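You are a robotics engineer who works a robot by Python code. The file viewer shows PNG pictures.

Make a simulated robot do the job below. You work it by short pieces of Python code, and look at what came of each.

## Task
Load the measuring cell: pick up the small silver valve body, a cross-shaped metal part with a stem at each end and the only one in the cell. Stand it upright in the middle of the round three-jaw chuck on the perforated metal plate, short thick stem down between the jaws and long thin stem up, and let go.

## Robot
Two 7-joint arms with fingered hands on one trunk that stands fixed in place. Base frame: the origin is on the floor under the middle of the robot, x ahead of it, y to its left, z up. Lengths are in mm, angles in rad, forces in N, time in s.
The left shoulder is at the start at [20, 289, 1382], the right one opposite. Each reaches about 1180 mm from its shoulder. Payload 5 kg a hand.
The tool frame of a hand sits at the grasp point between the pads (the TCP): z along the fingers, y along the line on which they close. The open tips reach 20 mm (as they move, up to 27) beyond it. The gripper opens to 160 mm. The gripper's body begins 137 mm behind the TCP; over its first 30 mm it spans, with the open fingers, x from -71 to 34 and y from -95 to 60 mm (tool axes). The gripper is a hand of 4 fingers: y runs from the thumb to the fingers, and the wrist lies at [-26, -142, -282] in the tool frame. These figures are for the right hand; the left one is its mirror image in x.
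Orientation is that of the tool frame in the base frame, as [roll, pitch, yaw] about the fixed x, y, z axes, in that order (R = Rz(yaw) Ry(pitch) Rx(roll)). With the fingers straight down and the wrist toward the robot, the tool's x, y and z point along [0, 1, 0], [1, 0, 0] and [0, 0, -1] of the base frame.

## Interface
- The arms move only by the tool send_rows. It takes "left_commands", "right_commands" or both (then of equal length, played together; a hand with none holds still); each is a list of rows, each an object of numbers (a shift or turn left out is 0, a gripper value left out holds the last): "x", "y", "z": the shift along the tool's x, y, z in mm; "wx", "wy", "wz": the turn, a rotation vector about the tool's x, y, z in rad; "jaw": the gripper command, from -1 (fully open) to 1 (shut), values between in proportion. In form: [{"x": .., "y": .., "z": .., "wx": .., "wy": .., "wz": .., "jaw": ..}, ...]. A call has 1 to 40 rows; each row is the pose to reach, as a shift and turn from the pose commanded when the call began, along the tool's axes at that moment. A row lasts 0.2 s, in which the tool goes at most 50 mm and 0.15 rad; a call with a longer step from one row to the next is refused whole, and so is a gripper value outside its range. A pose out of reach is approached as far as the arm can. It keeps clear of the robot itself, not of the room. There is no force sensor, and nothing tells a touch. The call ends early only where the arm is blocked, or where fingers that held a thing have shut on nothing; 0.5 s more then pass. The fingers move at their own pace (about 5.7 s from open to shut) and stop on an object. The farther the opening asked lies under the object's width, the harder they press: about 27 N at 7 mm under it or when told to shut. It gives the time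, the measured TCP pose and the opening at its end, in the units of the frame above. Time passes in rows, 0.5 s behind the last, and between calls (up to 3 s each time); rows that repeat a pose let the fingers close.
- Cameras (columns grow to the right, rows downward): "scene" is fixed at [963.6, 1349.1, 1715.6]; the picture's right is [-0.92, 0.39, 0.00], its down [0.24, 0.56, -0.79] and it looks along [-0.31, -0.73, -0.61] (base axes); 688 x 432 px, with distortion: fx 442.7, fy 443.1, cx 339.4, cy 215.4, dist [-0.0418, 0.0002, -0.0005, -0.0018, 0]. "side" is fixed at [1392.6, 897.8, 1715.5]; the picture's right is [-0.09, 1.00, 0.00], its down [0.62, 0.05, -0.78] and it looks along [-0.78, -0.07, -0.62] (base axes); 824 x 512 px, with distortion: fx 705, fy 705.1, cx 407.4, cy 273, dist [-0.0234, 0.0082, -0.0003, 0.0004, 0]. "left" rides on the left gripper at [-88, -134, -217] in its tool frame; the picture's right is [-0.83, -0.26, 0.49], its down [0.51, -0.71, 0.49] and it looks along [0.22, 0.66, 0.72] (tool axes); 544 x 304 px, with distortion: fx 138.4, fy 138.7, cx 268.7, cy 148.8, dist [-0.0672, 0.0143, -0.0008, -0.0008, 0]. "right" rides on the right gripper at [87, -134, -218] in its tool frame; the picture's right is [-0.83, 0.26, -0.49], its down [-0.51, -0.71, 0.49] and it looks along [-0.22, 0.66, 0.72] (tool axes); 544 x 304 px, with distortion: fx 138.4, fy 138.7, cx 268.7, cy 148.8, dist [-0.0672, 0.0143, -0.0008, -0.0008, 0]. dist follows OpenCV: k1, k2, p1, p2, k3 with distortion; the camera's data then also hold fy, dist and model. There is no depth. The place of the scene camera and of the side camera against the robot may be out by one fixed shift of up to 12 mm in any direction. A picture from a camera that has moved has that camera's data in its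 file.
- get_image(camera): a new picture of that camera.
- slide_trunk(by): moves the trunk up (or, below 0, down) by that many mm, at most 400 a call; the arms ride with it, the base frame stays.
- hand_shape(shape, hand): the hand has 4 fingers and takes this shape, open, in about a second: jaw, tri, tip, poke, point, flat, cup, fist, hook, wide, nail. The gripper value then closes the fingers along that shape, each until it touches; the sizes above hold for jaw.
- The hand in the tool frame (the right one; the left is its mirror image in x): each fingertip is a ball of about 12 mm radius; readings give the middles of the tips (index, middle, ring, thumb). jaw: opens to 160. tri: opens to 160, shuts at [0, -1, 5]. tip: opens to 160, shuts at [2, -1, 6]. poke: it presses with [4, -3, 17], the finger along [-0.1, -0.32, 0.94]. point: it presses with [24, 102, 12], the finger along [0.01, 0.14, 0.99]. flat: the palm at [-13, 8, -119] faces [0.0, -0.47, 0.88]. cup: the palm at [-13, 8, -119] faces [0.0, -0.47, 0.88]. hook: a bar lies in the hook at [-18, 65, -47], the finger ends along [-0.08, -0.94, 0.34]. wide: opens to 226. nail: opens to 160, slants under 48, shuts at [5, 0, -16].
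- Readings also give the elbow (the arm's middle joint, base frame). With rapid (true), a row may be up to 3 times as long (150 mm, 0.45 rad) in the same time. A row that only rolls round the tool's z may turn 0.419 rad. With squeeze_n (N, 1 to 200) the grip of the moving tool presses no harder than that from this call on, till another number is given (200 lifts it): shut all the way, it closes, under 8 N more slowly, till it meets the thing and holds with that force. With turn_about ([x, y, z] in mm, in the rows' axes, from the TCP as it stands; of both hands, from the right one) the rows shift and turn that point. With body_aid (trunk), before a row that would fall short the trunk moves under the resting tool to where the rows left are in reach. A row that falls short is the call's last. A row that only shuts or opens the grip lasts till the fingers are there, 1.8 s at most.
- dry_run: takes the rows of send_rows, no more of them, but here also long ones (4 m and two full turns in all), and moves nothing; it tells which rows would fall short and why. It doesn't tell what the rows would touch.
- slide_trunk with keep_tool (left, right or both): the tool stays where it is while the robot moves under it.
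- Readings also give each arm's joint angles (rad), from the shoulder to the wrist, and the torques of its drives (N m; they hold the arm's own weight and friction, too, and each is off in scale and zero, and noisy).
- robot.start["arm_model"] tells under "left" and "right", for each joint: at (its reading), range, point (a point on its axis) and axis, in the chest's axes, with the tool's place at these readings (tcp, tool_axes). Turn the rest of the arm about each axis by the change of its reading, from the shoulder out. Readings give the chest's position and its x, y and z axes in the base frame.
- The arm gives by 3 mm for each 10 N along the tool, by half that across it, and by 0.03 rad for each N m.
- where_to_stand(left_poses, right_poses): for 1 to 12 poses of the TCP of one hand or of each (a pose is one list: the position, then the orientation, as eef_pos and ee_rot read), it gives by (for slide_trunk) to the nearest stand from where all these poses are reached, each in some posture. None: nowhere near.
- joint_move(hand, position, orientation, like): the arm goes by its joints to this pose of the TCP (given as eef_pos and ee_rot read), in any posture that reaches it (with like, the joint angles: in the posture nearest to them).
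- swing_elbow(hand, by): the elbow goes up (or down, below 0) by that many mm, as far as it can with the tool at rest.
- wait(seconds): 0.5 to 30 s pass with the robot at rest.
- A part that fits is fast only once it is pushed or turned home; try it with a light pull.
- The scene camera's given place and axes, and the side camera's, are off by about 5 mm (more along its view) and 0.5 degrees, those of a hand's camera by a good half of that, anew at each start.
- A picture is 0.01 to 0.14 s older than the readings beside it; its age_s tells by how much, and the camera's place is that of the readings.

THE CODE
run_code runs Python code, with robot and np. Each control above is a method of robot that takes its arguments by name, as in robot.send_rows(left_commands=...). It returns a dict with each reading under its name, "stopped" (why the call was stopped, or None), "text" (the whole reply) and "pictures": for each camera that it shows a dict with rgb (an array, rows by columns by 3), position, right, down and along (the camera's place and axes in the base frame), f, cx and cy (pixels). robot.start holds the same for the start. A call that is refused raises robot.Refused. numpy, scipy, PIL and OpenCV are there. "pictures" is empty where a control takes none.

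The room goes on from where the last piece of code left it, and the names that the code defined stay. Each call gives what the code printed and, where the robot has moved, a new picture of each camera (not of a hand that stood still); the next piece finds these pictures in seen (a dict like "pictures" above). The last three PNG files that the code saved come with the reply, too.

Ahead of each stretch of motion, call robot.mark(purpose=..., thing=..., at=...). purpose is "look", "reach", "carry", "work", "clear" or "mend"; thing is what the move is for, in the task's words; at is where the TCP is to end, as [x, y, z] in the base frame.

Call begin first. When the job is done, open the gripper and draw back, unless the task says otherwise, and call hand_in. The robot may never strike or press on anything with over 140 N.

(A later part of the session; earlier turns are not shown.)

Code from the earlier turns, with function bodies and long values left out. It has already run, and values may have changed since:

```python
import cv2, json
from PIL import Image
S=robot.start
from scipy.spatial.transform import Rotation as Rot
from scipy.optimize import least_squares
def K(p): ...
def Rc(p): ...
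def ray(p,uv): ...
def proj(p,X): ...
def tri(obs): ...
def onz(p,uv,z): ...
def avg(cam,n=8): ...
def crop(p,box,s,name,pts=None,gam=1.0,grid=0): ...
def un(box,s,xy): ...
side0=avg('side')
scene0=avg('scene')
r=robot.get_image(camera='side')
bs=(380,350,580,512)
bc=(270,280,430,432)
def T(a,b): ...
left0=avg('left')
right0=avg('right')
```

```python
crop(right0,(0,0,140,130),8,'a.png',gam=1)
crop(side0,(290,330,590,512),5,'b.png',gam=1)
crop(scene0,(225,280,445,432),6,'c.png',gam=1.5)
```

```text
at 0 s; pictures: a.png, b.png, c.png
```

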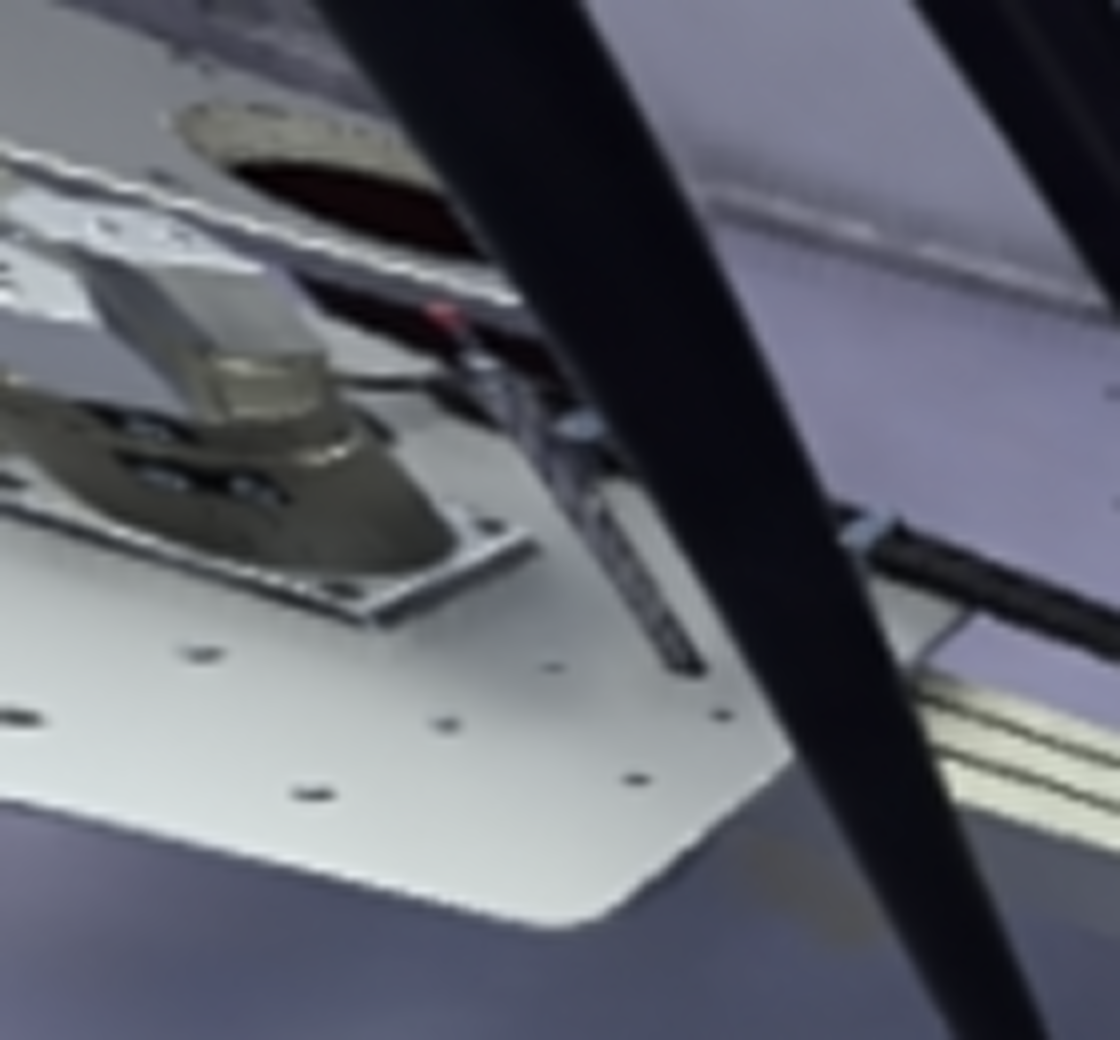

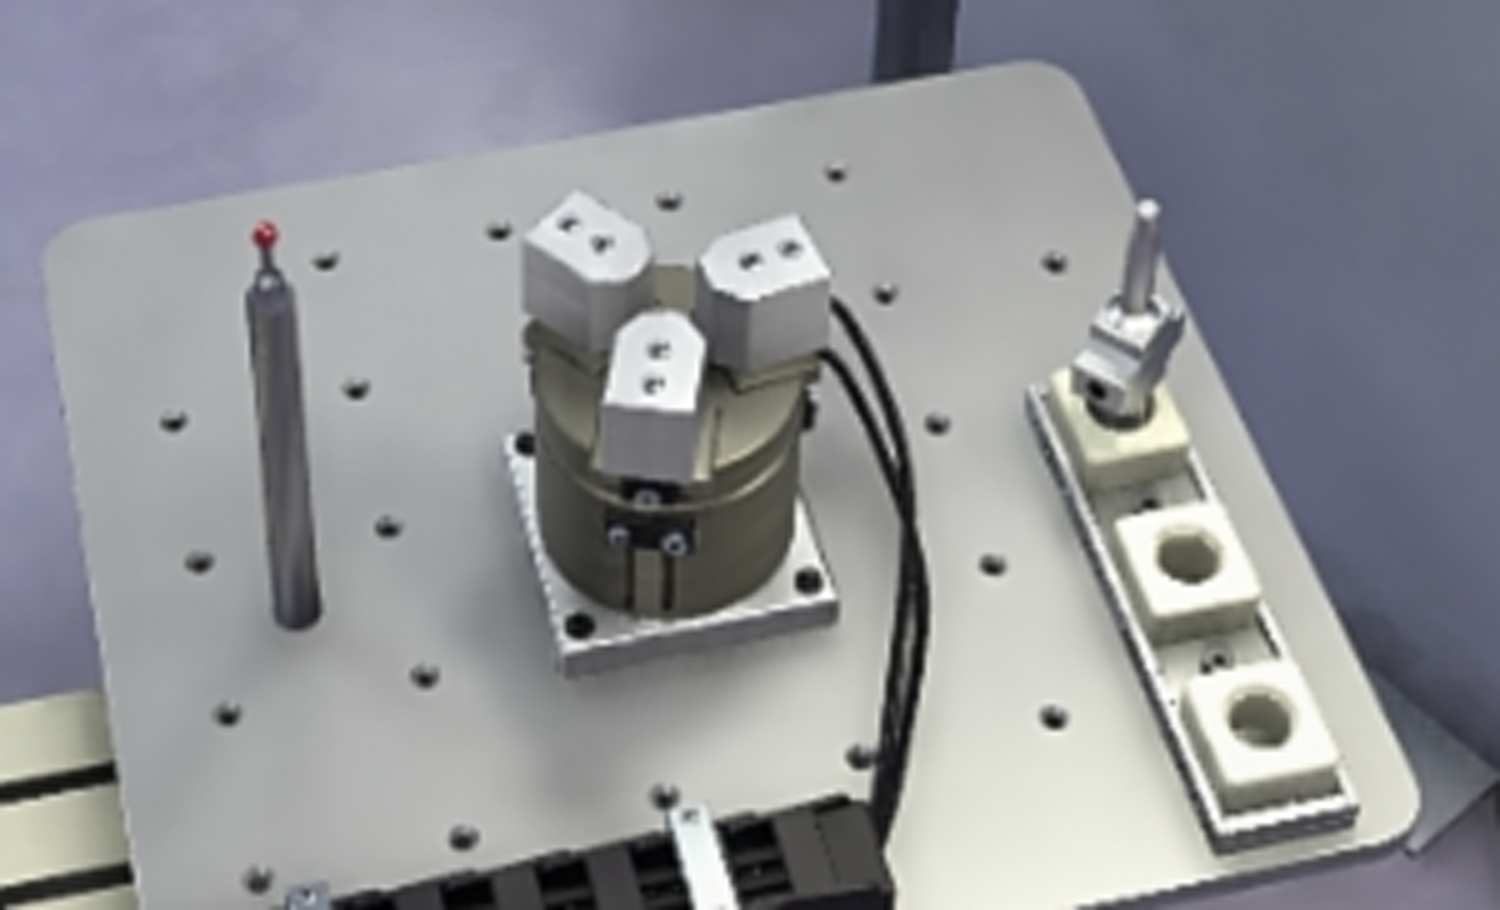

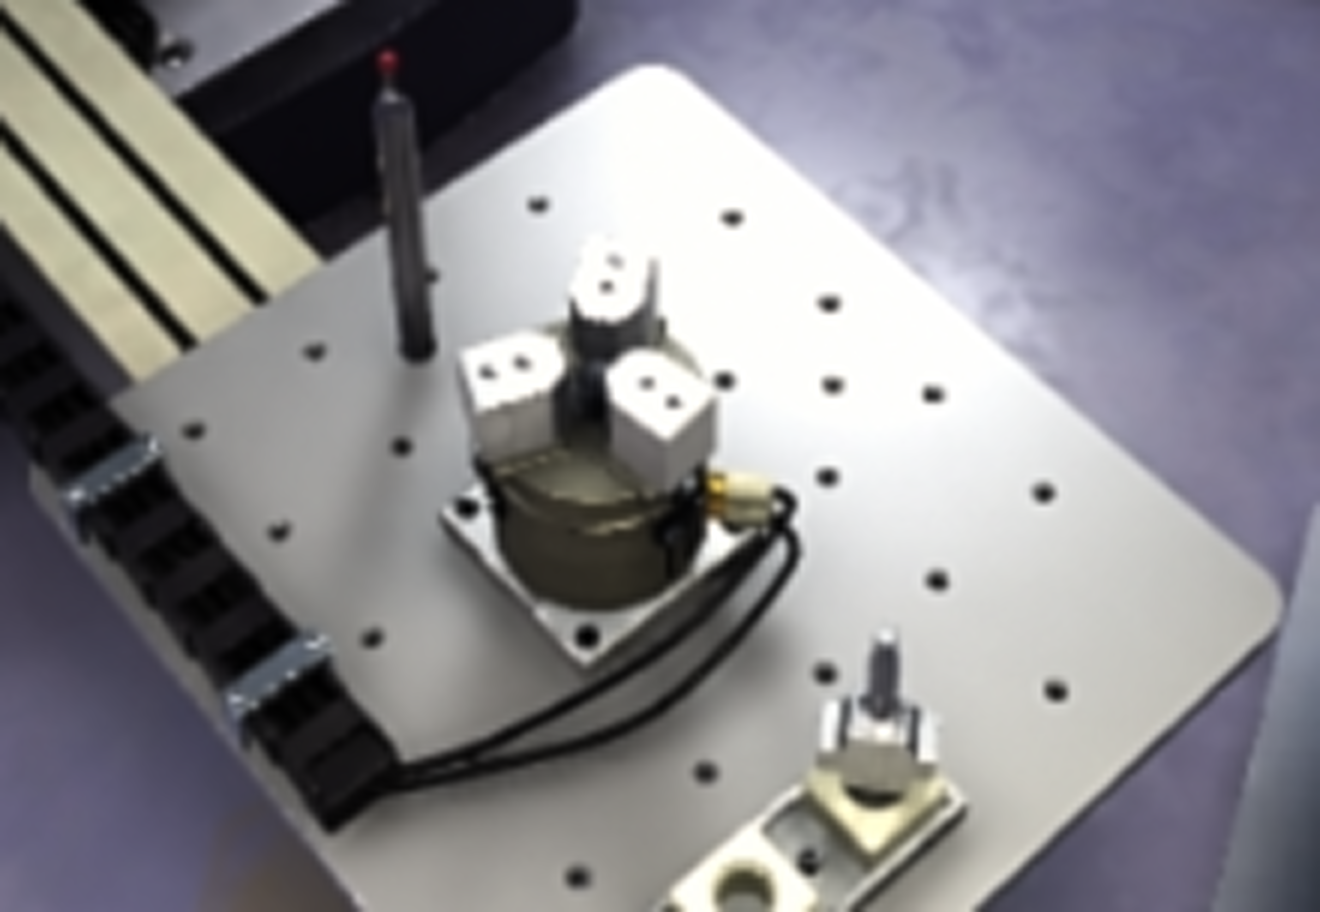

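```python
np.set_printoptions(precision=2,suppress=True,linewidth=160)
def Rt(r,h='left'): return Rot.from_euler('xyz',r[h+'_ee_rot']).as_matrix()
def Pt(r,h='left'): return np.array(r[h+'_eef_pos'],float)
def tips(r,h='left'): return Pt(r,h)+np.array(r[h+'_fingertips'])@Rt(r,h).T
sd=lambda x,y:('side',un((290,330),5,(x,y))); sc=lambda x,y:('scene',un((225,280),6,(x,y))); rr=lambda x,y:('right0',un((0,0),8,(x,y)))
sd2=lambda x,y:('side',un((0,0),2,(x,y))); sc2=lambda x,y:('scene',un((0,0),2,(x,y))); rr3=lambda x,y:('right0',un((0,0),3,(x,y))); ll3=lambda x,y:('left0',un((0,0),3,(x,y)))
F={'h1':[sd(174,421),sc(538,204),rr(636,779)],'h2':[sd(199,562),rr(721,715)],'h3':[sd(227,714),sc(314,351)],'h4':[sd(258,880),sc(192,431)],
'h5':[sd(325,261),sc(732,217),rr(313,794)],'h6':[sd(356,389),rr(446,724)],'h7':[sd(388,527),rr(552,667)],'h8':[sd(425,676),sc(402,446)],'h9':[sd(463,837),sc(279,531)],
'h10':[sd(498,231),sc(829,303),rr(16,717)],'h11':[sd(669,201),sc(933,394)],'h12':[sd(835,172),sc(1043,492)],'h13':[sd(885,294),sc(937,580)],'h14':[sd(937,423),sc(824,673)],
'h15':[sd(992,564),sc(705,772)],'h16':[sd(1053,717),sc(577,877)],'h17':[sd(1054,263),sc(1056,691)],'h18':[sd(664,796),sc(372,638)],'h19':[sc(724,381),rr(201,654)],
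'probe':[sd(265,235),sc(388,63),rr(443,317)],
'Ao':[sd(570,224),sc(614,262),rr(182,237)],'Ai':[sd(601,243),sc(607,287),rr(110,226)],'Bo':[sd(790,248),sc(673,401)],'Bi':[sd(751,260),sc(647,383)],'Ci':[sd(659,349),sc(521,362)],'Co':[sd(654,384),sc(488,372)],
'b1':[sd(579,625),sc(466,507),rr(488,525)],'b2':[sd(808,580),sc(586,636)],'b3':[sd(526,443),rr(341,590)],
'vtip':[sd(1148,208),sc(886,636)],'sock2':[sd(1189,555),sc(744,888)],
'xbox1':[sd2(942,462),sc2(970,595)],'xbox2':[sd2(1101,378),sc2(1184,651)],'xs1':[sd2(1064,467),sc2(1037,669)],'xs2':[sd2(1137,509),sc2(1032,736)],'xs3':[sd2(1222,556),sc2(1027,818)],
'xr1':[sd2(970,176),sc2(1266,446),ll3(580,707)],'xr2':[sd2(1182,272),sc2(1300,622)],'xw':[sd2(1233,222),sc2(1353,609)],
'xg1':[sd2(222,824),sc2(557,480),rr3(497,459)],'xg2':[sd2(204,973),sc2(476,522),rr3(531,386)],'xg3':[sd2(65,850),sc2(517,442),rr3(580,479)],
'xgreen':[sc2(583,388),rr3(682,707),ll3(1157,257)],'xblue':[sc2(555,382),rr3(716,690),ll3(1160,235)],'xestop':[sc2(419,346),ll3(1169,135)],'xteal':[sc2(330,476),rr3(702,408),ll3(929,195)],
}
raw={'side':side0,'scene':scene0,'right0':right0,'left0':left0}
grp={'side':'side','scene':'scene','right0':'right','left0':'left'}
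t0=tips(S)
KN=[('side',un((290,0),9,(277,705)),t0[0],1.5),('side',un((290,0),9,(430,725)),t0[1],1.5),('side',un((290,0),9,(580,695)),t0[2],1.5),
('scene',un((490,70),9,(222,742)),t0[1],1.5),('scene',un((490,70),9,(300,768)),t0[2],1.5),('scene',un((490,70),9,(700,568)),t0[3],1.5)]
for c,uv,X,s in KN: print(c,np.array(uv),proj(raw[c],X))
G=['side','scene','right','left']
def corr(p,d):
    R=Rc(p); q=dict(p); q['position']=np.array(p['position'])+R.T@d[:3]
    R2=Rot.from_rotvec(d[3:]).as_matrix()@R; q['right'],q['down'],q['along']=R2; return q
def BA():
    global D,P3,zpl
    names=list(F); X0=np.array([tri([(raw[c],uv) for c,uv in F[n]])[0] for n in names])
    def res(v,show=False):
        d={g:v[6*i:6*i+6] for i,g in enumerate(G)}; cams={c:corr(raw[c],d[grp[c]]) for c in raw}; X=v[25:].reshape(-1,3); o=[]
        pr={c:proj(cams[c],X) for c in cams}
        for i,n in enumerate(names):
            for c,uv in F[n]:
                s=.6 if n[0]=='x' else .3
                if c=='right0': s=.7
                e=pr[c][i]-uv; o+=list(e/s)
                if show and np.abs(e).max()>.8: print(n,c,e)
            if n[0]=='h': o.append((X[i,2]-v[24])/.2)
        for c,uv,Xk,s in KN:
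            e=proj(cams[c],Xk)[0]-uv; o+=list(e/s)
            if show: print('kn',c,e)
        for g in G:
            sp,sa=(8,.009) if g in('side','scene') else (3,.005)
            o+=list(d[g][:3]/sp)+list(d[g][3:]/sa)
        return np.array(o)
    v0=np.r_[np.zeros(24),942,X0.ravel()]
    s=least_squares(res,v0,x_scale='jac',loss='soft_l1',f_scale=2); res(s.x,True)
    D={g:s.x[6*i:6*i+6] for i,g in enumerate(G)}; P3=dict(zip(names,s.x[25:].reshape(-1,3))); zpl=s.x[24]
    for g in G: print(g,D[g][:3],np.degrees(D[g][3:]))
    C=np.linalg.inv(s.jac.T@s.jac); i=25+3*names.index('vtip'); print('sd vtip',np.sqrt(np.diag(C)[i:i+3]),'cost',s.cost)
BA()
for n in P3: print(n,P3[n])
```

```text
side [320.33  77.89] [[317.39  80.55]]
side [337.33  80.11] [[334.48  81.8 ]]
side [354.    76.78] [[350.8   79.06]]
scene [514.22 152.  ] [[512.79 149.72]]
scene [522.89 154.89] [[521.74 153.17]]
scene [567.33 132.67] [[565.53 131.64]]
h7 right0 [ 0.46 -0.93]
probe right0 [ 1.22 -0.35]
Ao right0 [-22.11   5.33]
Ai right0 [-14.51   3.87]
kn side [-0.7   0.12]
kn side [-0.65 -0.86]
kn side [-1.03 -0.28]
kn scene [0.63 0.02]
kn scene [1.03 0.59]
kn scene [0.39 1.23]
side [-1.74  8.72 -1.57] [-0.16  0.08  0.02]
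scene [-2.05 -0.17  7.72] [-0.33  0.    0.04]
right [-0.03  2.16 -1.39] [-0.27 -0.03  0.3 ]
left [-0.95 -0.51 -1.98] [ 0.01 -0.04  0.07]
sd vtip [3.04 2.53 2.57] cost 137.00791109702246
h1 [760.6  723.78 941.  ]
h2 [808.5  739.31 941.  ]
h3 [856.18 754.91 941.  ]
h4 [904.13 770.72 941.  ]
h5 [696.77 757.35 940.99]
h6 [744.63 773.17 940.99]
h7 [792.26 788.57 940.98]
h8 [839.95 804.54 941.01]
h9 [887.52 820.06 941.01]
h10 [680.5  806.79 940.99]
h11 [664.12 856.39 941.01]
h12 [647.95 905.66 941.  ]
h13 [695.89 921.59 941.01]
h14 [743.41 937.11 941.04]
h15 [791.1  952.53 941.01]
h16 [839.02 968.16 941.02]
h17 [679.41 971.05 940.98]
h18 [871.17 869.46 941.01]
h19 [728.36 822.7  940.99]
probe [ 822.52  768.14 1086.33]
Ao [ 774.18  837.22 1044.85]
Ai [ 779.92  845.64 1044.78]
Bo [ 777.21  893.72 1044.92]
Bi [ 781.59  884.05 1044.19]
Ci [ 814.14  862.86 1045.19]
Co [ 824.69  862.29 1044.48]
b1 [830.07 844.23 954.13]
b2 [810.84 903.15 954.4 ]
b3 [770.3  824.38 953.54]
vtip [ 751.44  985.95 1040.65]
sock2 [ 800.89 1002.06  963.62]
xbox1 [ 474.92  917.05 1066.32]
xbox2 [ 334.05 1052.44 1065.07]
xs1 [ 474.45 1013.37 1066.68]
xs2 [ 524.53 1066.02 1066.04]
xs3 [ 577.15 1122.57 1066.26]
xr1 [ 129.11  933.1  1155.74]
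xr2 [ 307.8  1110.83 1155.53]
xw [ 321.19 1141.53 1208.85]
xg1 [747.67 394.15 895.04]
xg2 [874.07 435.42 894.68]
xg3 [780.26 287.36 893.82]
xgreen [585.19 -19.3  744.71]
xblue [628.1  -62.6  743.73]
xestop [ 851.   -272.25  761.17]
xteal [1050.68  203.31  852.32]
at 0 s; pictures: none, as the robot has not moved
```

```python
F['Co'].append(F['Ao'].pop()); F['Ci'].append(F['Ai'].pop())
BA()
def C(p,g): return corr(p,D[g])
sdc=C(side0,'side'); scc=C(scene0,'scene'); lc=C(left0,'left'); rc=C(right0,'right')
CH=np.mean([P3[k] for k in ['Ao','Ai','Bo','Bi','Ci','Co']],0); print('chuck',CH,(P3['b2']+P3['b3'])/2,'vtip',P3['vtip'],'sock2',P3['sock2'])
print([np.linalg.norm(P3[k]-CH) for k in ['Ao','Ai','Bo','Bi','Ci','Co']])
s3=onz(sdc,sd(1259,718)[1],P3['sock2'][2]); print('sock3',s3,'sock1',2*P3['sock2']-s3)
a=lambda x,y:(sdc,un((490,360),14,(x,y))); b=lambda x,y:(scc,un((345,375),16,(x,y)))
print('arm top near corner',tri([a(350,672),b(265,484)]))
print('block top near corner',tri([a(400,558),b(340,450)]))
print('far arm top corner',tri([a(518,455),b(580,515)]))
print('tip',tri([a(414,165),b(441,175)]))
print('sill end',tri([(sdc,sd2(832,428)[1]),(scc,sc2(1140,574)[1])]))
print('strut foot',tri([(sdc,sd2(328,795)[1]),(scc,sc2(620,512)[1]),(rc,rr3(428,500)[1])]))
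print('strut top',tri([(sdc,sd2(92,70)[1]),(scc,sc2(592,88)[1])]))
print('sponge',tri([(sdc,sd2(833,578)[1]),(lc,ll3(842,615)[1])]))
print('box',onz(sdc,sd2(1277,676)[1],1066),onz(sdc,sd2(1435,556)[1],1066))
crop(side0,(388,362,462,432),14,'a.png')
crop(scene0,(296,315,352,370),18,'b.png',gam=1.3)
```

```text
Co right0 [-1.08 -0.12]
kn side [-0.72  0.08]
kn side [-0.64 -0.86]
kn side [-0.99 -0.26]
kn scene [ 0.43 -0.11]
kn scene [0.82 0.47]
kn scene [0.38 0.93]
side [-4.19  6.45 -0.7 ] [-0.08 -0.04  0.08]
scene [ 0.83 -2.24  8.41] [-0.24  0.11 -0.03]
right [ 0.76  1.43 -0.89] [-0.18  0.07  0.22]
left [-0.99 -0.47 -1.9 ] [-0.   -0.03  0.06]
sd vtip [2.98 2.52 2.52] cost 15.943151886011698
chuck [ 790.34  863.71 1044.63] [790.09 863.5  955.01] vtip [ 750.02  985.53 1040.88] sock2 [ 799.69 1001.76  963.98]
[np.float64(32.63014631345423), np.float64(22.415727682155506), np.float64(32.890224258876664), np.float64(22.267210644038666), np.float64(22.505323898395726), np.float64(33.02310143936058)]
sock3 [ 849.97 1017.27  963.98] sock1 [749.42 986.25 963.98]
arm top near corner (array([768.07, 983.92, 990.1 ]), [0.24, 0.24])
block top near corner (array([761.38, 987.98, 999.04]), [0.25, 0.25])
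far arm top corner (array([ 738.62, 1000.84,  989.91]), [0.17, 0.17])
tip (array([ 750.27,  985.36, 1040.97]), [0.01, 0.01])
sill end (array([  7.03, 796.02, 781.89]), [0.38, 0.38])
strut foot (array([671.77, 438.78, 845.53]), [1.84, 1.84, 0.97])
strut top (array([ 674.95,  436.37, 1438.68]), [0.1, 0.1])
sponge (array([248.46, 813.61, 751.01]), [2.45, 2.45])
box [ 700.03 1141.29 1066.  ] [ 561.36 1278.62 1066.  ]
at 0 s; pictures: a.png, b.png
```

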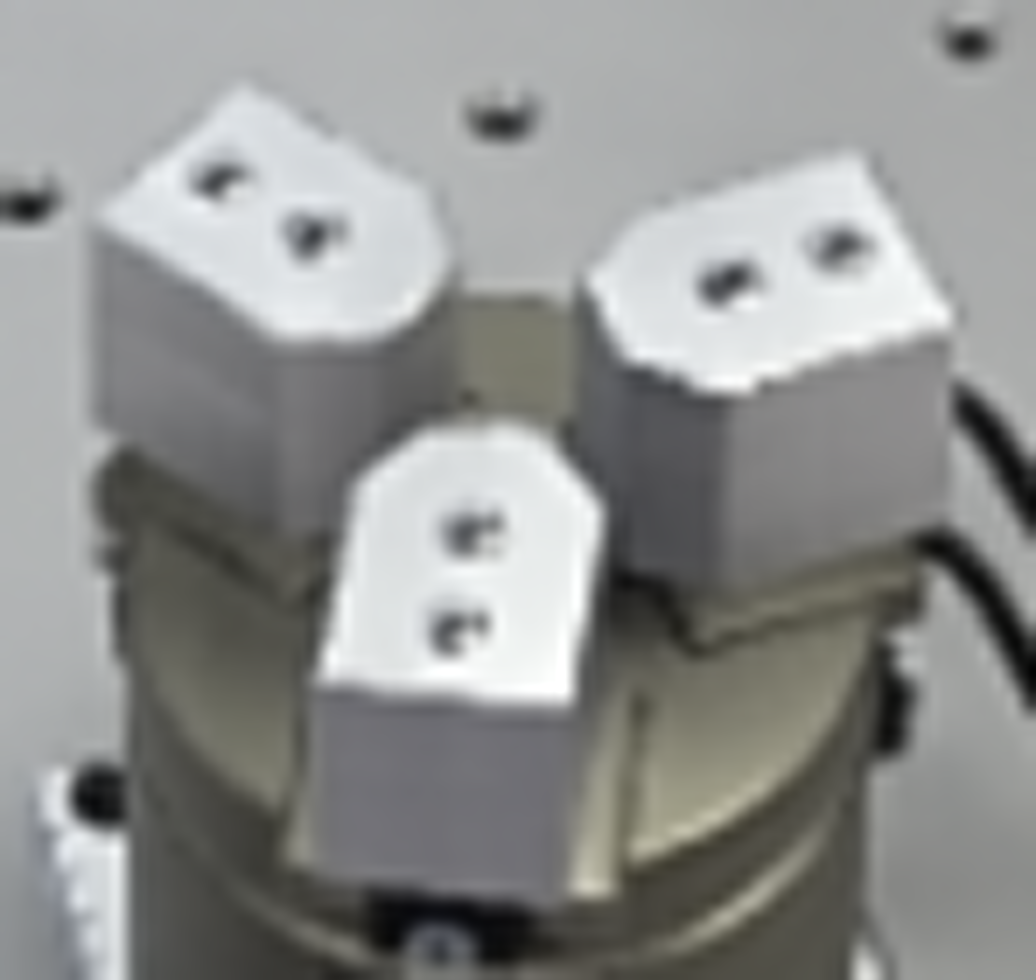

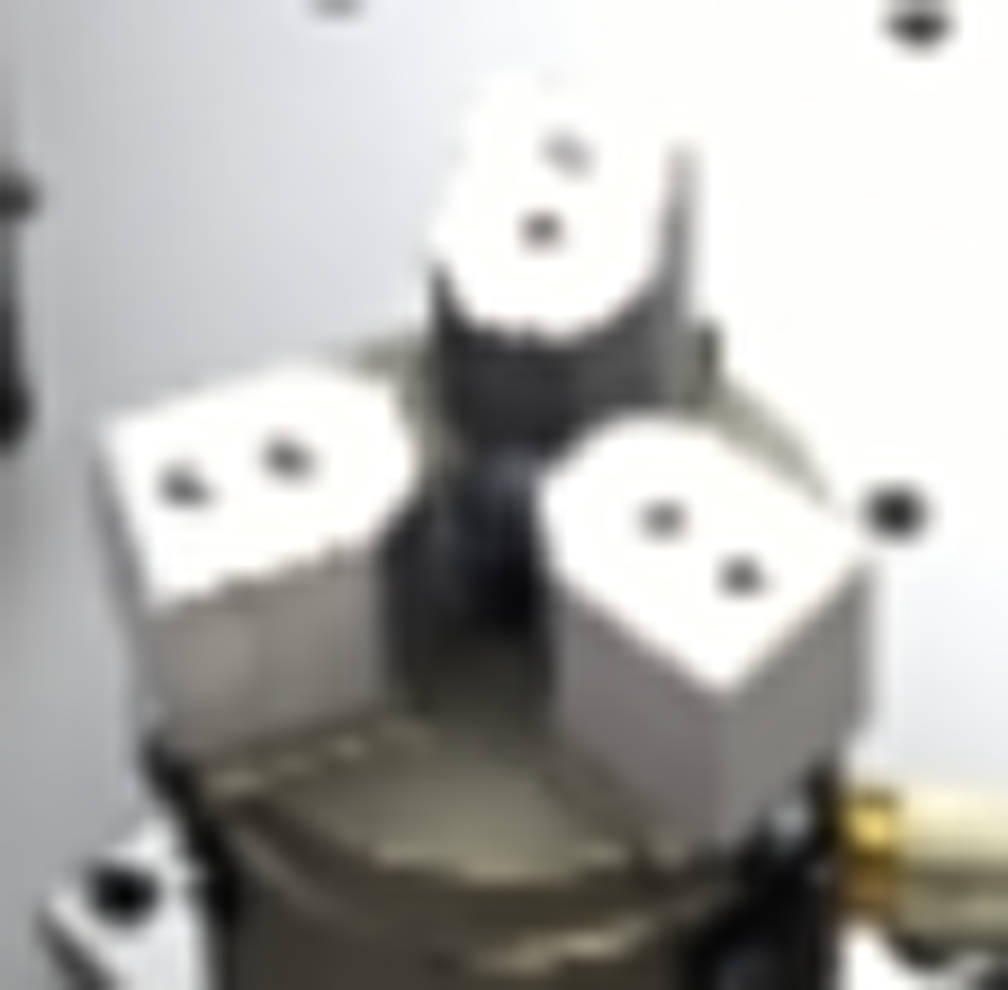

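```python
for xy in [(455,262),(400,333),(345,345),(583,275),(625,355),(430,425),(530,425)]:
    X=onz(sdc,un((388,362),14,xy),1044.6); print(xy,X-CH,np.linalg.norm((X-CH)[:2]))
print('jaw bottom',tri([(sdc,un((388,362),14,(565,905))),(scc,un((296,315),18,(185,762)))]))
V=np.array([749.9,985.7,0]); 
def vmodel(o,Rv,hw=17.2,ht=8,bw=9,zs=(999,990,977,968)):
    # lines in valve frame: x along arms, y normal of flats, z as in the rack
    z0,z1,z2,z3=zs
    prof=[(-bw,z0),(bw,z0),(bw+2,z1),(hw,z1),(hw,z2),(bw+2,z2),(bw,z3),(-bw,z3),(-bw-2,z2),(-hw,z2),(-hw,z1),(-bw-2,z1)]
    L=[]
    for i,(x,z) in enumerate(prof):
        x2,z2_=prof[(i+1)%len(prof)]
        for y in(-ht,ht): L.append([(x,y,z),(x2,y,z2_)])
        L.append([(x,-ht,z),(x,ht,z)])
    L.append([(0,0,950),(0,0,1041)])
    L=np.array(L,float); L[...,2]-=990
    return L@Rv.T+o
def ring(c,r,Rv=np.eye(3),n=20):
    t=np.linspace(0,2*np.pi,n+1); P=np.array(c)+np.c_[r*np.cos(t),r*np.sin(t),0*t]@Rv.T; return np.stack([P[:-1],P[1:]],1)
def over(p,box,s,name,L=(),gam=1.0,balls=()):
    crop(p,box,s,name,gam=gam); im=np.array(Image.open(name))
    f=lambda q:(int(round((q[0]-box[0]+.5)*s-.5)),int(round((q[1]-box[1]+.5)*s-.5)))
    for l in L:
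        u=proj(p,l); cv2.line(im,f(u[0]),f(u[1]),(255,0,0),1,cv2.LINE_AA)
    for X,r in balls:
        d=np.array(X)-p['position']; d/=np.linalg.norm(d); e1=np.cross(d,[0,0,1.]); e1/=np.linalg.norm(e1); e2=np.cross(d,e1)
        for l in ring(X,r,np.c_[e1,e2,d],32):
            u=proj(p,l); cv2.line(im,f(u[0]),f(u[1]),(0,255,0),1,cv2.LINE_AA)
    Image.fromarray(im).save(name)
Rv0=Rot.from_euler('z',-30,degrees=True).as_matrix()
L=np.r_[vmodel(V+[0,0,990],Rv0),ring(V+[0,0,964],8.5),ring(V+[0,0,1000],4)]
over(sdc,(490,360,545,435),14,'a.png',L); over(scc,(345,375,400,432),16,'b.png',L)
def Rg(yaw,tilt=0,roll=0):
    a=np.radians(yaw); y=np.array([np.cos(a),np.sin(a),0]); z=np.array([0,0,-1.]); x=np.cross(y,z)
    return np.c_[x,y,z]@Rot.from_euler('y',roll,degrees=True).as_matrix()@Rot.from_euler('x',-tilt,degrees=True).as_matrix()
def pose(P,R): return [float(v) for v in list(P)+list(Rot.from_matrix(R).as_euler('xyz'))]
for tilt in (0,5,10,15,20,30):
  for roll in (0,-20,-40):
    R=Rg(60,tilt,roll); P=V+[0,0,995]
    r=robot.where_to_stand(left_poses=[pose(P,R),pose(P+[0,0,110],R),pose(CH+[0,0,30],R),pose(CH+[0,0,60],R)])
    W=P+R@[26,-142,-282]
    print(tilt,roll,R[:,2],W,round(np.linalg.norm((W-[20,290,1382])[:2])),round(np.linalg.norm((W-[20,290,1382]))),r['text'])
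```

```text
(455, 262) [-10.    -5.38  -0.03] 11.358279464078796
(400, 333) [-0.93 -9.72 -0.03] 9.760754925878228
(345, 345) [  0.95 -14.55  -0.03] 14.584585259623735
(583, 275) [-9.42  6.33 -0.03] 11.349284617180633
(625, 355) [-0.03 10.7  -0.03] 10.702478084722605
(430, 425) [ 9.84 -6.21 -0.03] 11.636443500680889
(530, 425) [ 9.07  2.71 -0.03] 9.465703931624907
jaw bottom (array([ 828.59,  871.8 , 1014.69]), [0.34, 0.34])
0 0 [ 0.  0. -1.] [ 656.38  875.72 1277.  ] 865 871 by: None
0 -20 [ 0.3  -0.17 -0.94] [ 574.21  923.17 1251.1 ] 841 852 by: None
0 -40 [ 0.56 -0.32 -0.77] [ 504.67  963.32 1194.31] 830 851 by: None
5 0 [ 0.04  0.08 -1.  ] [ 644.36  854.91 1263.55] 842 850 by: None
5 -20 [ 0.34 -0.09 -0.94] [ 566.18  900.05 1238.46] 819 831 by: None
5 -40 [ 0.6  -0.24 -0.76] [ 500.14  938.18 1184.01] 807 831 by: -100.0
10 0 [ 0.09  0.15 -0.98] [ 632.98  835.18 1248.06] 820 831 by: None
10 -20 [ 0.38 -0.02 -0.93] [ 559.38  877.68 1223.9 ] 798 813 by: -100.0
10 -40 [ 0.64 -0.17 -0.75] [ 497.38  913.47 1172.14] 785 813 by: -100.0
15 0 [ 0.13  0.22 -0.97] [ 622.31  816.71 1230.64] 800 814 by: 0.0
15 -20 [ 0.42  0.06 -0.91] [ 553.87  856.22 1207.54] 778 798 by: -100.0
15 -40 [ 0.67 -0.09 -0.74] [ 496.4  889.4 1158.8] 766 798 by: -100.0
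20 0 [ 0.17  0.3  -0.94] [ 612.44  799.61 1211.43] 781 800 by: -100.0
20 -20 [ 0.45  0.14 -0.88] [ 549.69  835.84 1189.48] 761 785 by: -100.0
20 -40 [ 0.69 -0.01 -0.72] [ 497.23  866.13 1144.08] 748 785 by: -100.0
30 0 [ 0.25  0.43 -0.87] [ 595.4   770.09 1168.22] 749 779 by: -100.0
30 -20 [ 0.51  0.28 -0.81] [ 545.45  798.93 1148.88] 732 768 by: -100.0
30 -40 [ 0.73  0.15 -0.66] [ 504.24  822.72 1110.98] 720 769 by: -200.0
at 0 s; pictures: scene, side, a.png, b.png
```

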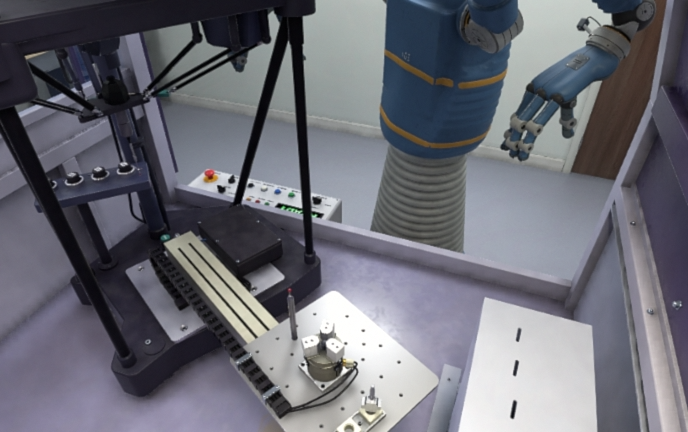

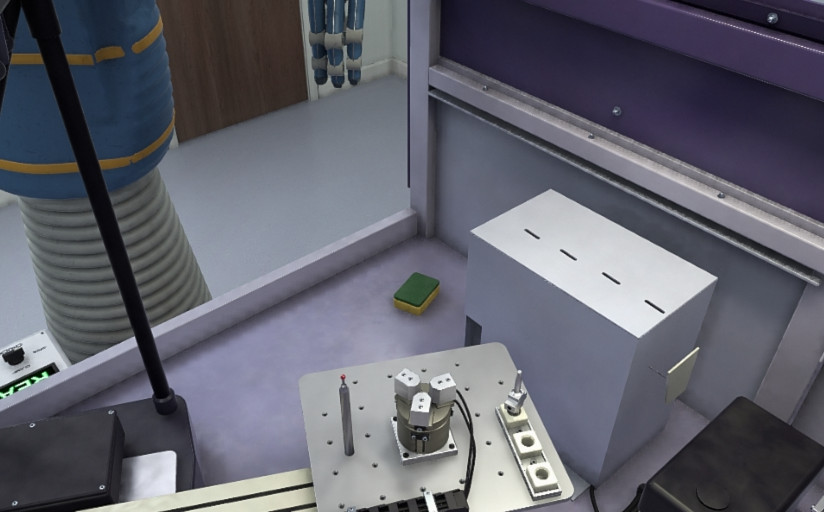

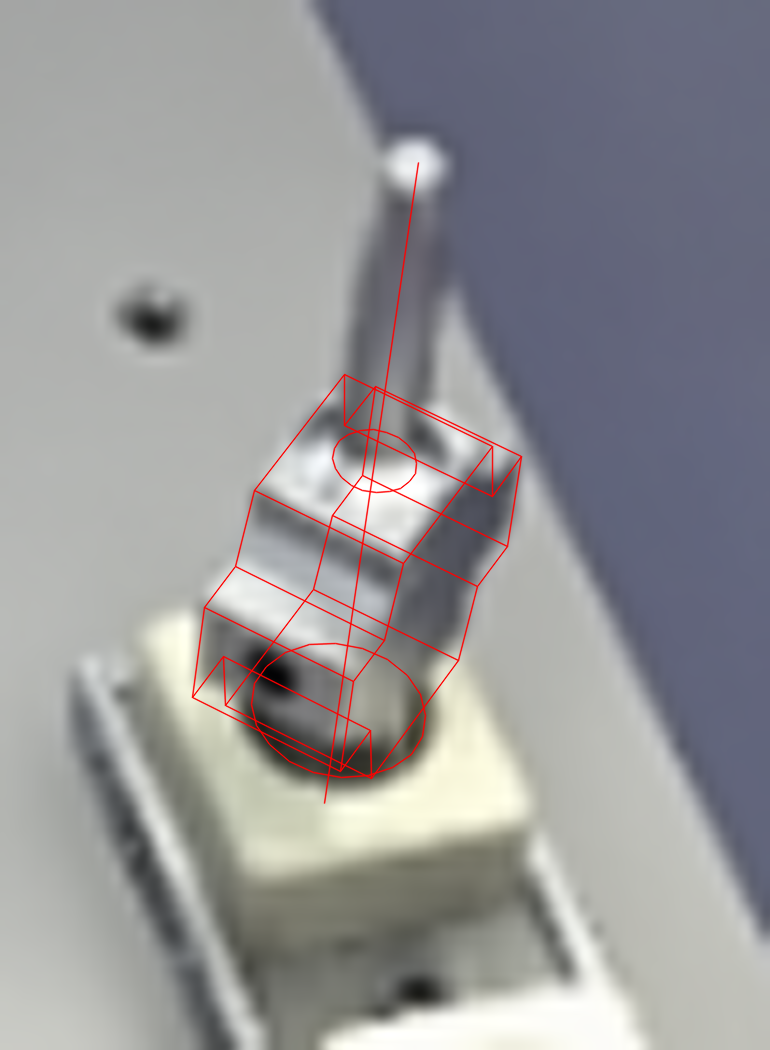

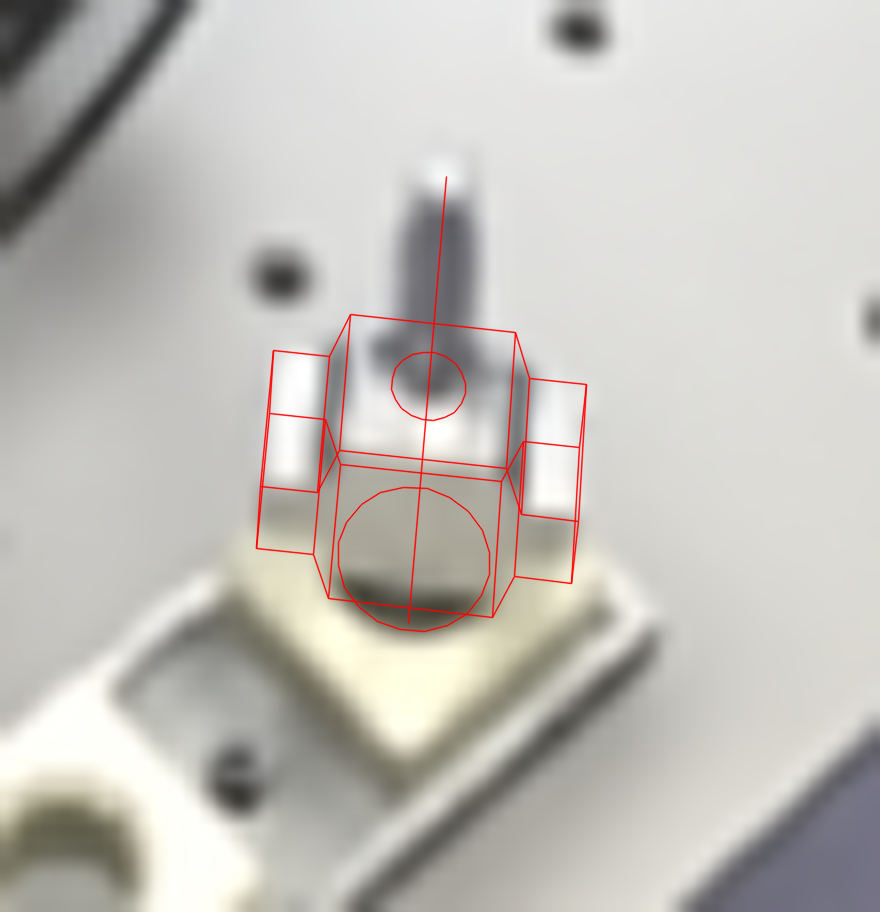

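```python
AM=S['arm_model']['left']; q0=np.array(AM['at']); JP=np.array(AM['point']); JA=np.array(AM['axis']); JR=np.array(AM['range'])
cp=np.array(S['chest position']); ca=np.array(S['chest axes']).T
def fk(q,cp=cp,ca=ca):
    R=np.eye(3); t=np.zeros(3); pts=[]
    for i in range(7):
        pts.append(R@JP[i]+t)
        Ri=Rot.from_rotvec(JA[i]/np.linalg.norm(JA[i])*(q[i]-q0[i])).as_matrix()
        t=R@(JP[i]-Ri@JP[i])+t; R=R@Ri
    return cp+ca@(R@AM['tcp']+t), ca@R@np.array(AM['tool_axes']).T, cp+np.array(pts)@ca.T
def ik(q,P,R,n=30):
    q=np.array(q,float)
    for _ in range(n):
        p,r,_=fk(q); e=np.r_[(P-p)/300,Rot.from_matrix(R@r.T).as_rotvec()]
        if np.linalg.norm(e)<1e-4: break
        J=np.zeros((6,7))
        for i in range(7):
            d=np.zeros(7); d[i]=1e-5; p2,r2,_=fk(q+d); J[:,i]=np.r_[(p2-p)/300,Rot.from_matrix(r2@r.T).as_rotvec()-Rot.from_matrix(r@r.T).as_rotvec()]/1e-5
        q=np.clip(q+J.T@np.linalg.solve(J@J.T+1e-3*np.eye(6),e),JR[:,0],JR[:,1])
    return q,np.linalg.norm(e)
print(fk(q0)[0],Pt(S))
def mkrows(P0,R0,path):
    rows=[]
    for w in path:
        d=R0.T@(np.array(w[0])-P0); v=Rot.from_matrix(R0.T@w[1]).as_rotvec()
        row=dict(zip(['x','y','z','wx','wy','wz'],map(float,np.r_[d,v])))
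        if len(w)>2 and w[2] is not None: row['jaw']=float(w[2])
        rows.append(row)
    return rows
def slerp(R0,R1,s): return R0@Rot.from_rotvec(s*Rot.from_matrix(R0.T@R1).as_rotvec()).as_matrix()
P0,R0=Pt(S),Rt(S)
for yaw,roll in [(80,-30),(80,-45),(90,-30),(90,-40),(100,-30),(100,-40),(110,-35),(110,-45),(120,-40)]:
    R=Rg(yaw,0,roll); Pg=V+[0,0,1022]; Pa=Pg+[0,0,110]
    path=[(P0+(Pa-P0)*s,slerp(R0,R,s)) for s in np.linspace(0,1,21)[1:]]+[(Pa+(Pg-Pa)*s,R) for s in(.33,.66,1)]
    q=q0.copy(); el=[]
    for P,Rr in path: q,e=ik(q,P,Rr); el.append(fk(q)[2][3])
    W=Pg+R@[26,-142,-282]
    print(yaw,roll,'W',W,round(np.linalg.norm(W-[20,290,1382])),'q',q,round(e,4),'elb',el[5],el[10],el[-1])
    r=robot.dry_run(left_commands=mkrows(P0,R0,path)); print('   ',r['text'])
print(r.keys())
```

```text
[ 135.54  647.59 1216.91] [ 139.9  651.  1213. ]
80 -30 W [ 564.21  874.25 1253.22] 809 q [ 1.71  0.5  -0.91  0.88 -1.5   0.45  3.  ] 0.0001 elb [ 309.89  448.55 1685.98] [ 348.98  453.55 1640.09] [ 398.18  529.83 1413.42]
    left hand would fall short: row 20, 21, 22 (row 20: joint 7 at its end (1 is at the shoulder); short by 12.0 mm and 0.035 rad; another posture of the arm reaches the last pose; with body_aid the robot looks for a place from which the rows are in reach)
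left fingertips at the last pose, as now bent (base frame): [[777.0, 1073.0, 1026.0], [752.0, 1079.0, 1010.0], [725.0, 1084.0, 1001.0], [735.0, 894.0, 1022.0]]
80 -45 W [ 510.76  883.68 1203.02] 791 q [ 1.79  0.62 -0.68  0.99 -0.93  0.46  2.33] 0.0001 elb [ 289.03  475.45 1689.89] [ 314.05  498.89 1649.33] [ 368.92  568.12 1431.15]
    every row is in reach
left fingertips at the last pose, as now bent (base frame): [[776.0, 1073.0, 1029.0], [756.0, 1078.0, 1007.0], [732.0, 1083.0, 991.0], [736.0, 894.0, 1022.0]]
90 -30 W [ 586.38  843.7  1253.22] 802 q [ 1.65  0.4  -1.04  0.92 -1.57  0.42  3.  ] 0.3623 elb [ 311.8   442.11 1687.44] [ 354.47  436.9  1643.04] [ 420.14  493.04 1396.18]
    left hand would fall short: row 19, 20, 21, 22, 23 (row 19: joint 7 at its end (1 is at the shoulder); short by 9.0 mm and 0.017 rad; another posture of the arm reaches the last pose; with body_aid the robot looks for a place from which the rows are in reach)
left fingertips at the last pose, as now bent (base frame): [[761.0, 1077.0, 1026.0], [736.0, 1078.0, 1010.0], [708.0, 1079.0, 1001.0], [751.0, 893.0, 1022.0]]
90 -40 W [ 548.72  843.7  1221.31] 782 q [ 1.82  0.54 -0.68  1.04 -0.99  0.23  2.47] 0.0 elb [ 296.83  460.72 1691.5 ] [ 330.73  467.85 1652.92] [ 388.49  537.29 1449.79]
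    every row is in reach
left fingertips at the last pose, as now bent (base frame): [[761.0, 1077.0, 1028.0], [739.0, 1078.0, 1008.0], [713.0, 1079.0, 994.0], [752.0, 893.0, 1022.0]]
100 -30 W [ 613.53  817.46 1253.22] 804 q [ 1.5   0.32 -1.34  0.89 -1.57  0.56  3.  ] 0.8149 elb [ 314.01  435.2  1688.68] [ 360.17  419.42 1644.93] [ 432.26  463.75 1344.99]
    every row is in reach
left fingertips at the last pose, as now bent (base frame): [[746.0, 1077.0, 1026.0], [720.0, 1074.0, 1010.0], [692.0, 1070.0, 1000.0], [767.0, 894.0, 1022.0]]
100 -40 W [ 576.43  810.92 1221.31] 779 q [ 1.83  0.48 -0.66  1.05 -0.78  0.05  2.38] 0.0 elb [ 297.91  454.48 1693.91] [ 336.12  451.04 1657.17] [ 400.81  516.53 1454.24]
    every row is in reach
left fingertips at the last pose, as now bent (base frame): [[745.0, 1077.0, 1028.0], [723.0, 1074.0, 1008.0], [697.0, 1071.0, 994.0], [768.0, 894.0, 1022.0]]
110 -35 W [ 626.46  789.66 1238.09] 799 q [ 1.86  0.53 -0.48  0.94 -0.81 -0.31  2.32] 0.0 elb [ 308.06  437.72 1693.1 ] [ 354.78  416.49 1653.14] [ 392.64  528.24 1458.94]
    every row is in reach
left fingertips at the last pose, as now bent (base frame): [[730.0, 1075.0, 1027.0], [707.0, 1068.0, 1009.0], [681.0, 1060.0, 997.0], [783.0, 899.0, 1022.0]]
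110 -45 W [ 593.81  777.78 1203.02] 774 q [ 1.72  0.34 -0.81  1.08 -0.14  0.01  2.14] 0.0 elb [ 290.41  457.87 1698.65] [ 329.17  450.64 1665.19] [ 431.77  464.62 1420.81]
    every row is in reach
left fingertips at the last pose, as now bent (base frame): [[729.0, 1075.0, 1029.0], [709.0, 1069.0, 1007.0], [686.0, 1061.0, 991.0], [784.0, 899.0, 1022.0]]
120 -40 W [ 646.67  762.13 1221.31] 801 q [ 1.71  0.34 -0.78  0.93 -0.2  -0.33  2.25] 0.0 elb [ 301.15  440.53 1698.02] [ 350.2   413.51 1660.05] [ 432.81  463.64 1413.51]
    every row is in reach
left fingertips at the last pose, as now bent (base frame): [[714.0, 1070.0, 1028.0], [694.0, 1060.0, 1008.0], [671.0, 1048.0, 994.0], [798.0, 906.0, 1022.0]]
dict_keys(['stopped', 'text', 'every row is in reach', 'left fingertips at the last pose, as now bent (base frame)', 'pictures'])
at 0 s; pictures: scene, side
```

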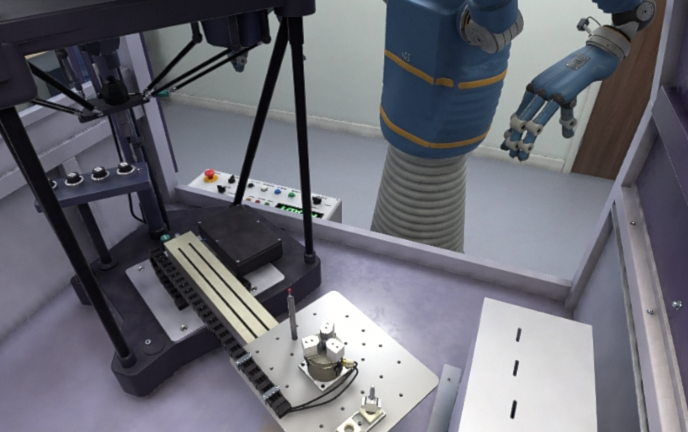

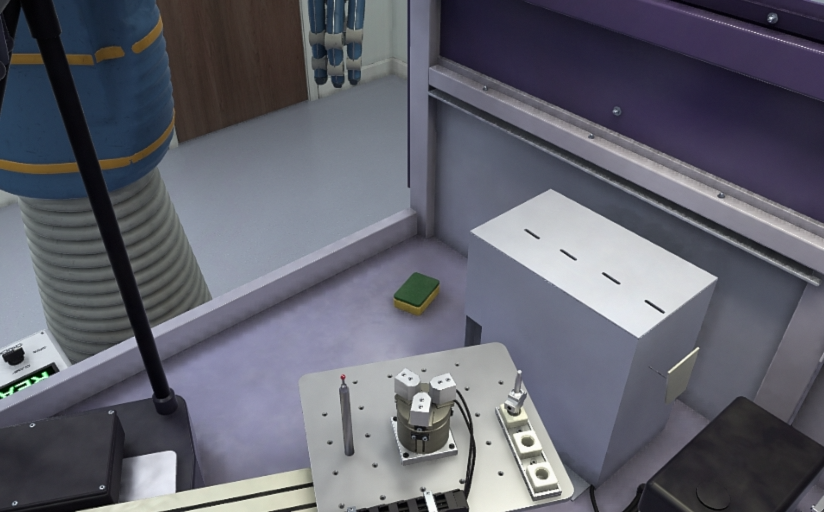

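```python
for yaw,roll in [(-20,40),(-10,40),(0,35),(0,40),(0,45),(10,40),(10,45),(15,50),(20,50),(20,60),(70,-45),(75,-40),(80,-35),(80,-40),(85,-40)]:
    R=Rg(yaw,0,roll); Pg=V+[0,0,1025]; Pa=Pg+[0,0,110]; Pc=CH+[0,0,45]
    path=[(P0+(Pa-P0)*s,slerp(R0,R,s)) for s in np.linspace(0,1,21)[1:]]+[(Pa+(Pg-Pa)*s,R) for s in(.33,.66,1)]
    q=q0.copy(); el=[]
    for P,Rr in path: q,e=ik(q,P,Rr); el.append(fk(q)[2][3])
    W=Pg+R@[26,-142,-282]
    print(yaw,roll,'W',W,round(np.linalg.norm(W-[20,290,1382])),'q',q,round(e,4),'elb',el[5],el[10],el[-1])
    r=robot.dry_run(left_commands=mkrows(P0,R0,path+[(Pa,R),(Pc+[0,0,45],R),(Pc,R)])); print('   ',r['text'].split('\n')[0])
```

```text
-20 40 W [ 561.28  882.65 1257.74] 812 q [ 1.69  0.51 -0.96  0.85 -1.09  0.77  0.7 ] 0.0 elb [ 315.24  419.75 1694.39] [ 359.53  427.35 1641.71] [ 397.    532.56 1405.62]
    every row is in reach
-10 40 W [ 582.04  851.46 1257.74] 804 q [ 1.67  0.42 -1.02  0.9  -1.05  0.64  0.85] 0.0 elb [ 323.4   409.26 1690.73] [ 372.54  406.66 1634.4 ] [ 415.98  500.57 1401.88]
    every row is in reach
0 35 W [ 607.9   845.25 1270.91] 816 q [ 1.63  0.41 -1.09  0.82 -1.24  0.58  1.29] 0.0 elb [ 329.8   404.66 1686.09] [ 380.92  397.86 1626.35] [ 418.57  496.45 1389.32]
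    every row is in reach
0 40 W [ 607.9   824.35 1257.74] 804 q [ 1.63  0.36 -1.08  0.91 -1.11  0.51  1.12] 0.0 elb [ 331.53  398.85 1686.46] [ 384.88  386.49 1625.22] [ 428.85  475.23 1390.4 ]
    every row is in reach
0 45 W [ 607.9   804.68 1242.79] 794 q [ 1.62  0.31 -1.09  0.97 -0.94  0.45  0.94] 0.0 elb [ 333.24  393.11 1686.7 ] [ 388.93  375.3  1623.3 ] [ 437.6   454.76 1384.62]
    every row is in reach
10 40 W [ 638.08  802.14 1257.74] 812 q [ 1.58  0.31 -1.17  0.85 -1.36  0.42  1.59] 0.0001 elb [ 339.56  388.56 1681.61] [ 396.26  367.29 1614.52] [ 435.93  458.54 1370.44]
    every row is in reach
10 45 W [ 641.49  782.77 1242.79] 805 q [ 1.58  0.28 -1.13  0.9  -1.31  0.32  1.48] 0.0001 elb [ 341.83  382.16 1681.22] [ 400.66  355.05 1611.08] [ 442.08  442.42 1369.47]
    every row is in reach
15 50 W [ 664.32  756.43 1226.18] 811 q [ 1.5   0.23 -1.23  0.86 -1.64  0.25  1.94] 0.0 elb [ 348.55  370.14 1677.36] [ 410.38  333.13 1599.62] [ 446.84  422.31 1339.21]
    every row is in reach
20 50 W [ 684.63  749.84 1226.18] 823 q [ 1.4   0.22 -1.45  0.78 -1.81  0.38  2.38] 0.0 elb [ 352.92  364.55 1673.91] [ 415.23  323.97 1592.36] [ 441.32  423.29 1303.04]
    every row is in reach
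20 60 W [ 695.55  719.86 1188.52] 824 q [ 1.27  0.18 -1.62  0.77 -1.97  0.35  2.65] 0.0 elb [ 358.3   350.82 1670.9 ] [ 423.48  299.02 1578.81] [ 435.47  404.35 1256.32]
    every row is in reach
70 -45 W [ 496.68  926.75 1206.02] 815 q [ 1.72  0.7  -0.69  0.84 -1.12  0.62  2.44] 0.0001 elb [ 289.24  479.94 1686.95] [ 311.08  512.18 1641.75] [ 349.9   593.59 1404.04]
    every row is in reach
75 -40 W [ 518.82  900.61 1224.31] 804 q [ 1.75  0.61 -0.76  0.91 -1.15  0.52  2.53] 0.0001 elb [ 295.87  468.72 1687.81] [ 324.25  490.29 1644.46] [ 371.63  566.4  1420.31]
    every row is in reach
80 -35 W [ 544.98  877.64 1241.09] 800 q [ 1.75  0.54 -0.83  0.93 -1.3   0.43  2.76] 0.0 elb [ 303.09  457.02 1687.83] [ 337.93  467.63 1644.58] [ 390.21  540.18 1425.41]
    every row is in reach
80 -40 W [ 527.12  880.79 1224.31] 794 q [ 1.78  0.58 -0.74  0.97 -1.11  0.43  2.52] 0.0 elb [ 296.14  465.99 1689.15] [ 326.3   482.73 1647.72] [ 378.8   554.9  1433.06]
    every row is in reach
85 -40 W [ 537.11  861.77 1224.31] 787 q [ 1.81  0.56 -0.71  1.01 -1.07  0.33  2.5 ] 0.0001 elb [ 296.49  463.14 1690.46] [ 328.5   474.94 1650.7 ] [ 383.08  546.44 1444.79]
    every row is in reach
at 0 s; pictures: scene, side
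```

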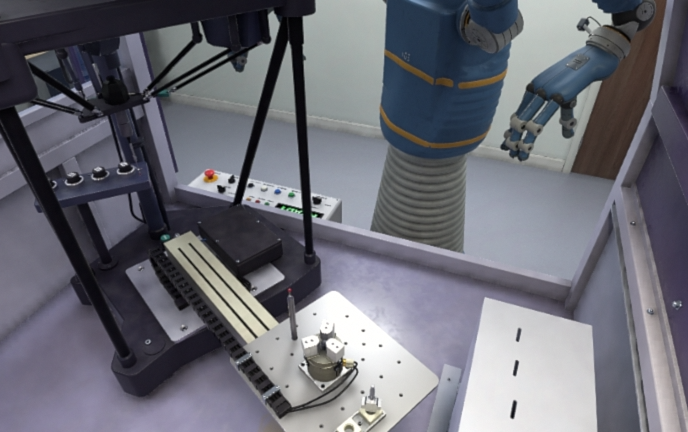

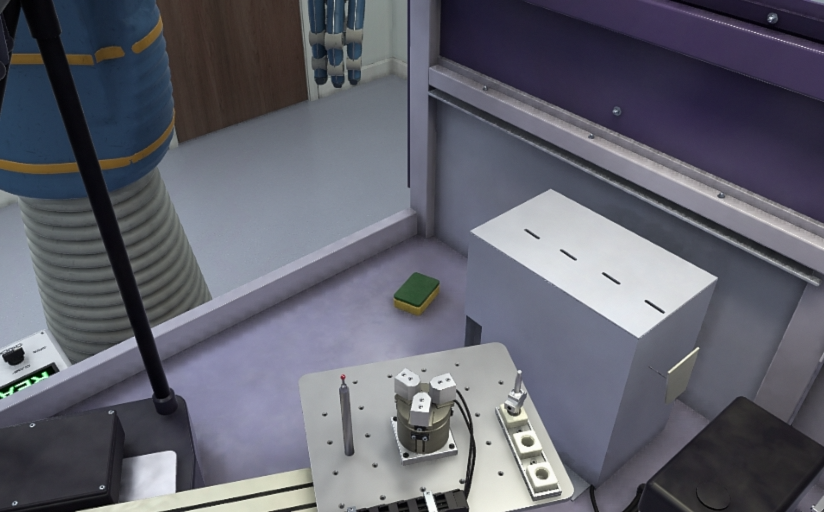

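```python
robot.mark(purpose='reach',thing='valve body',at=[750,986,1025])
r=robot.hand_shape(shape='tip',hand='left'); print(r['text']); cur=r
def snap(n=6):
    return C(avg('side',n),'side'),C(avg('scene',n),'scene'),C(avg('left',n),'left')
sdi,sci,li=snap()
B=[(t,12) for t in tips(cur)]
over(sci,(490,20,640,170),6,'a.png',balls=B,gam=.8); over(sdi,(290,0,390,100),8,'b.png',balls=B,gam=.8); over(li,(170,90,330,250),6,'c.png',balls=B,gam=.8)
```

```text
time_s: 0.9
left_eef_pos: [139.5, 650.8, 1213.5]
left_ee_rot: [-3.14, 0.001, 1.571]
left_opening: 160.0
left_shape: tip
left_fingertips: [[-0.8, 92.2, 3.7], [15.8, -4.3, -65.2], [45.1, -10.5, -84.1], [0.8, -93.2, 3.4]]
left_joint angles: [2.546, 0.286, -1.824, 2.339, -1.901, 1.463, 0.494]
left_joint torques: [9.95, -16.15, -11.48, -11.07, 1.64, 3.89, 0.0]
left_elbow: [247.9, 448.4, 1734.9]
right_eef_pos: [641.7, 77.3, 1292.2]
right_ee_rot: [-3.138, 0.002, 1.572]
right_opening: 159.6
right_shape: jaw
right_fingertips: [[11.3, 90.1, 5.4], [-19.6, 91.4, 5.8], [-47.4, 92.9, 0.0], [-0.7, -93.0, 3.5]]
right_joint angles: [2.447, 0.105, 1.016, 1.733, 1.738, 1.018, -1.625]
right_joint torques: [35.9, 14.43, 14.68, -18.32, -4.01, -0.5, 0.37]
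right_elbow: [322.1, -305.3, 1714.5]
trunk travel left (down, up): [-383.0, 307.0]
chest position: [7.2, 5.7, 1381.3]
chest axes: [[1.0, 0.0, -0.0049], [0.0, 1.0, -0.0035], [0.0049, 0.0035, 1.0]]
at 1 s; pictures: scene, side, a.png, b.png, c.png
```

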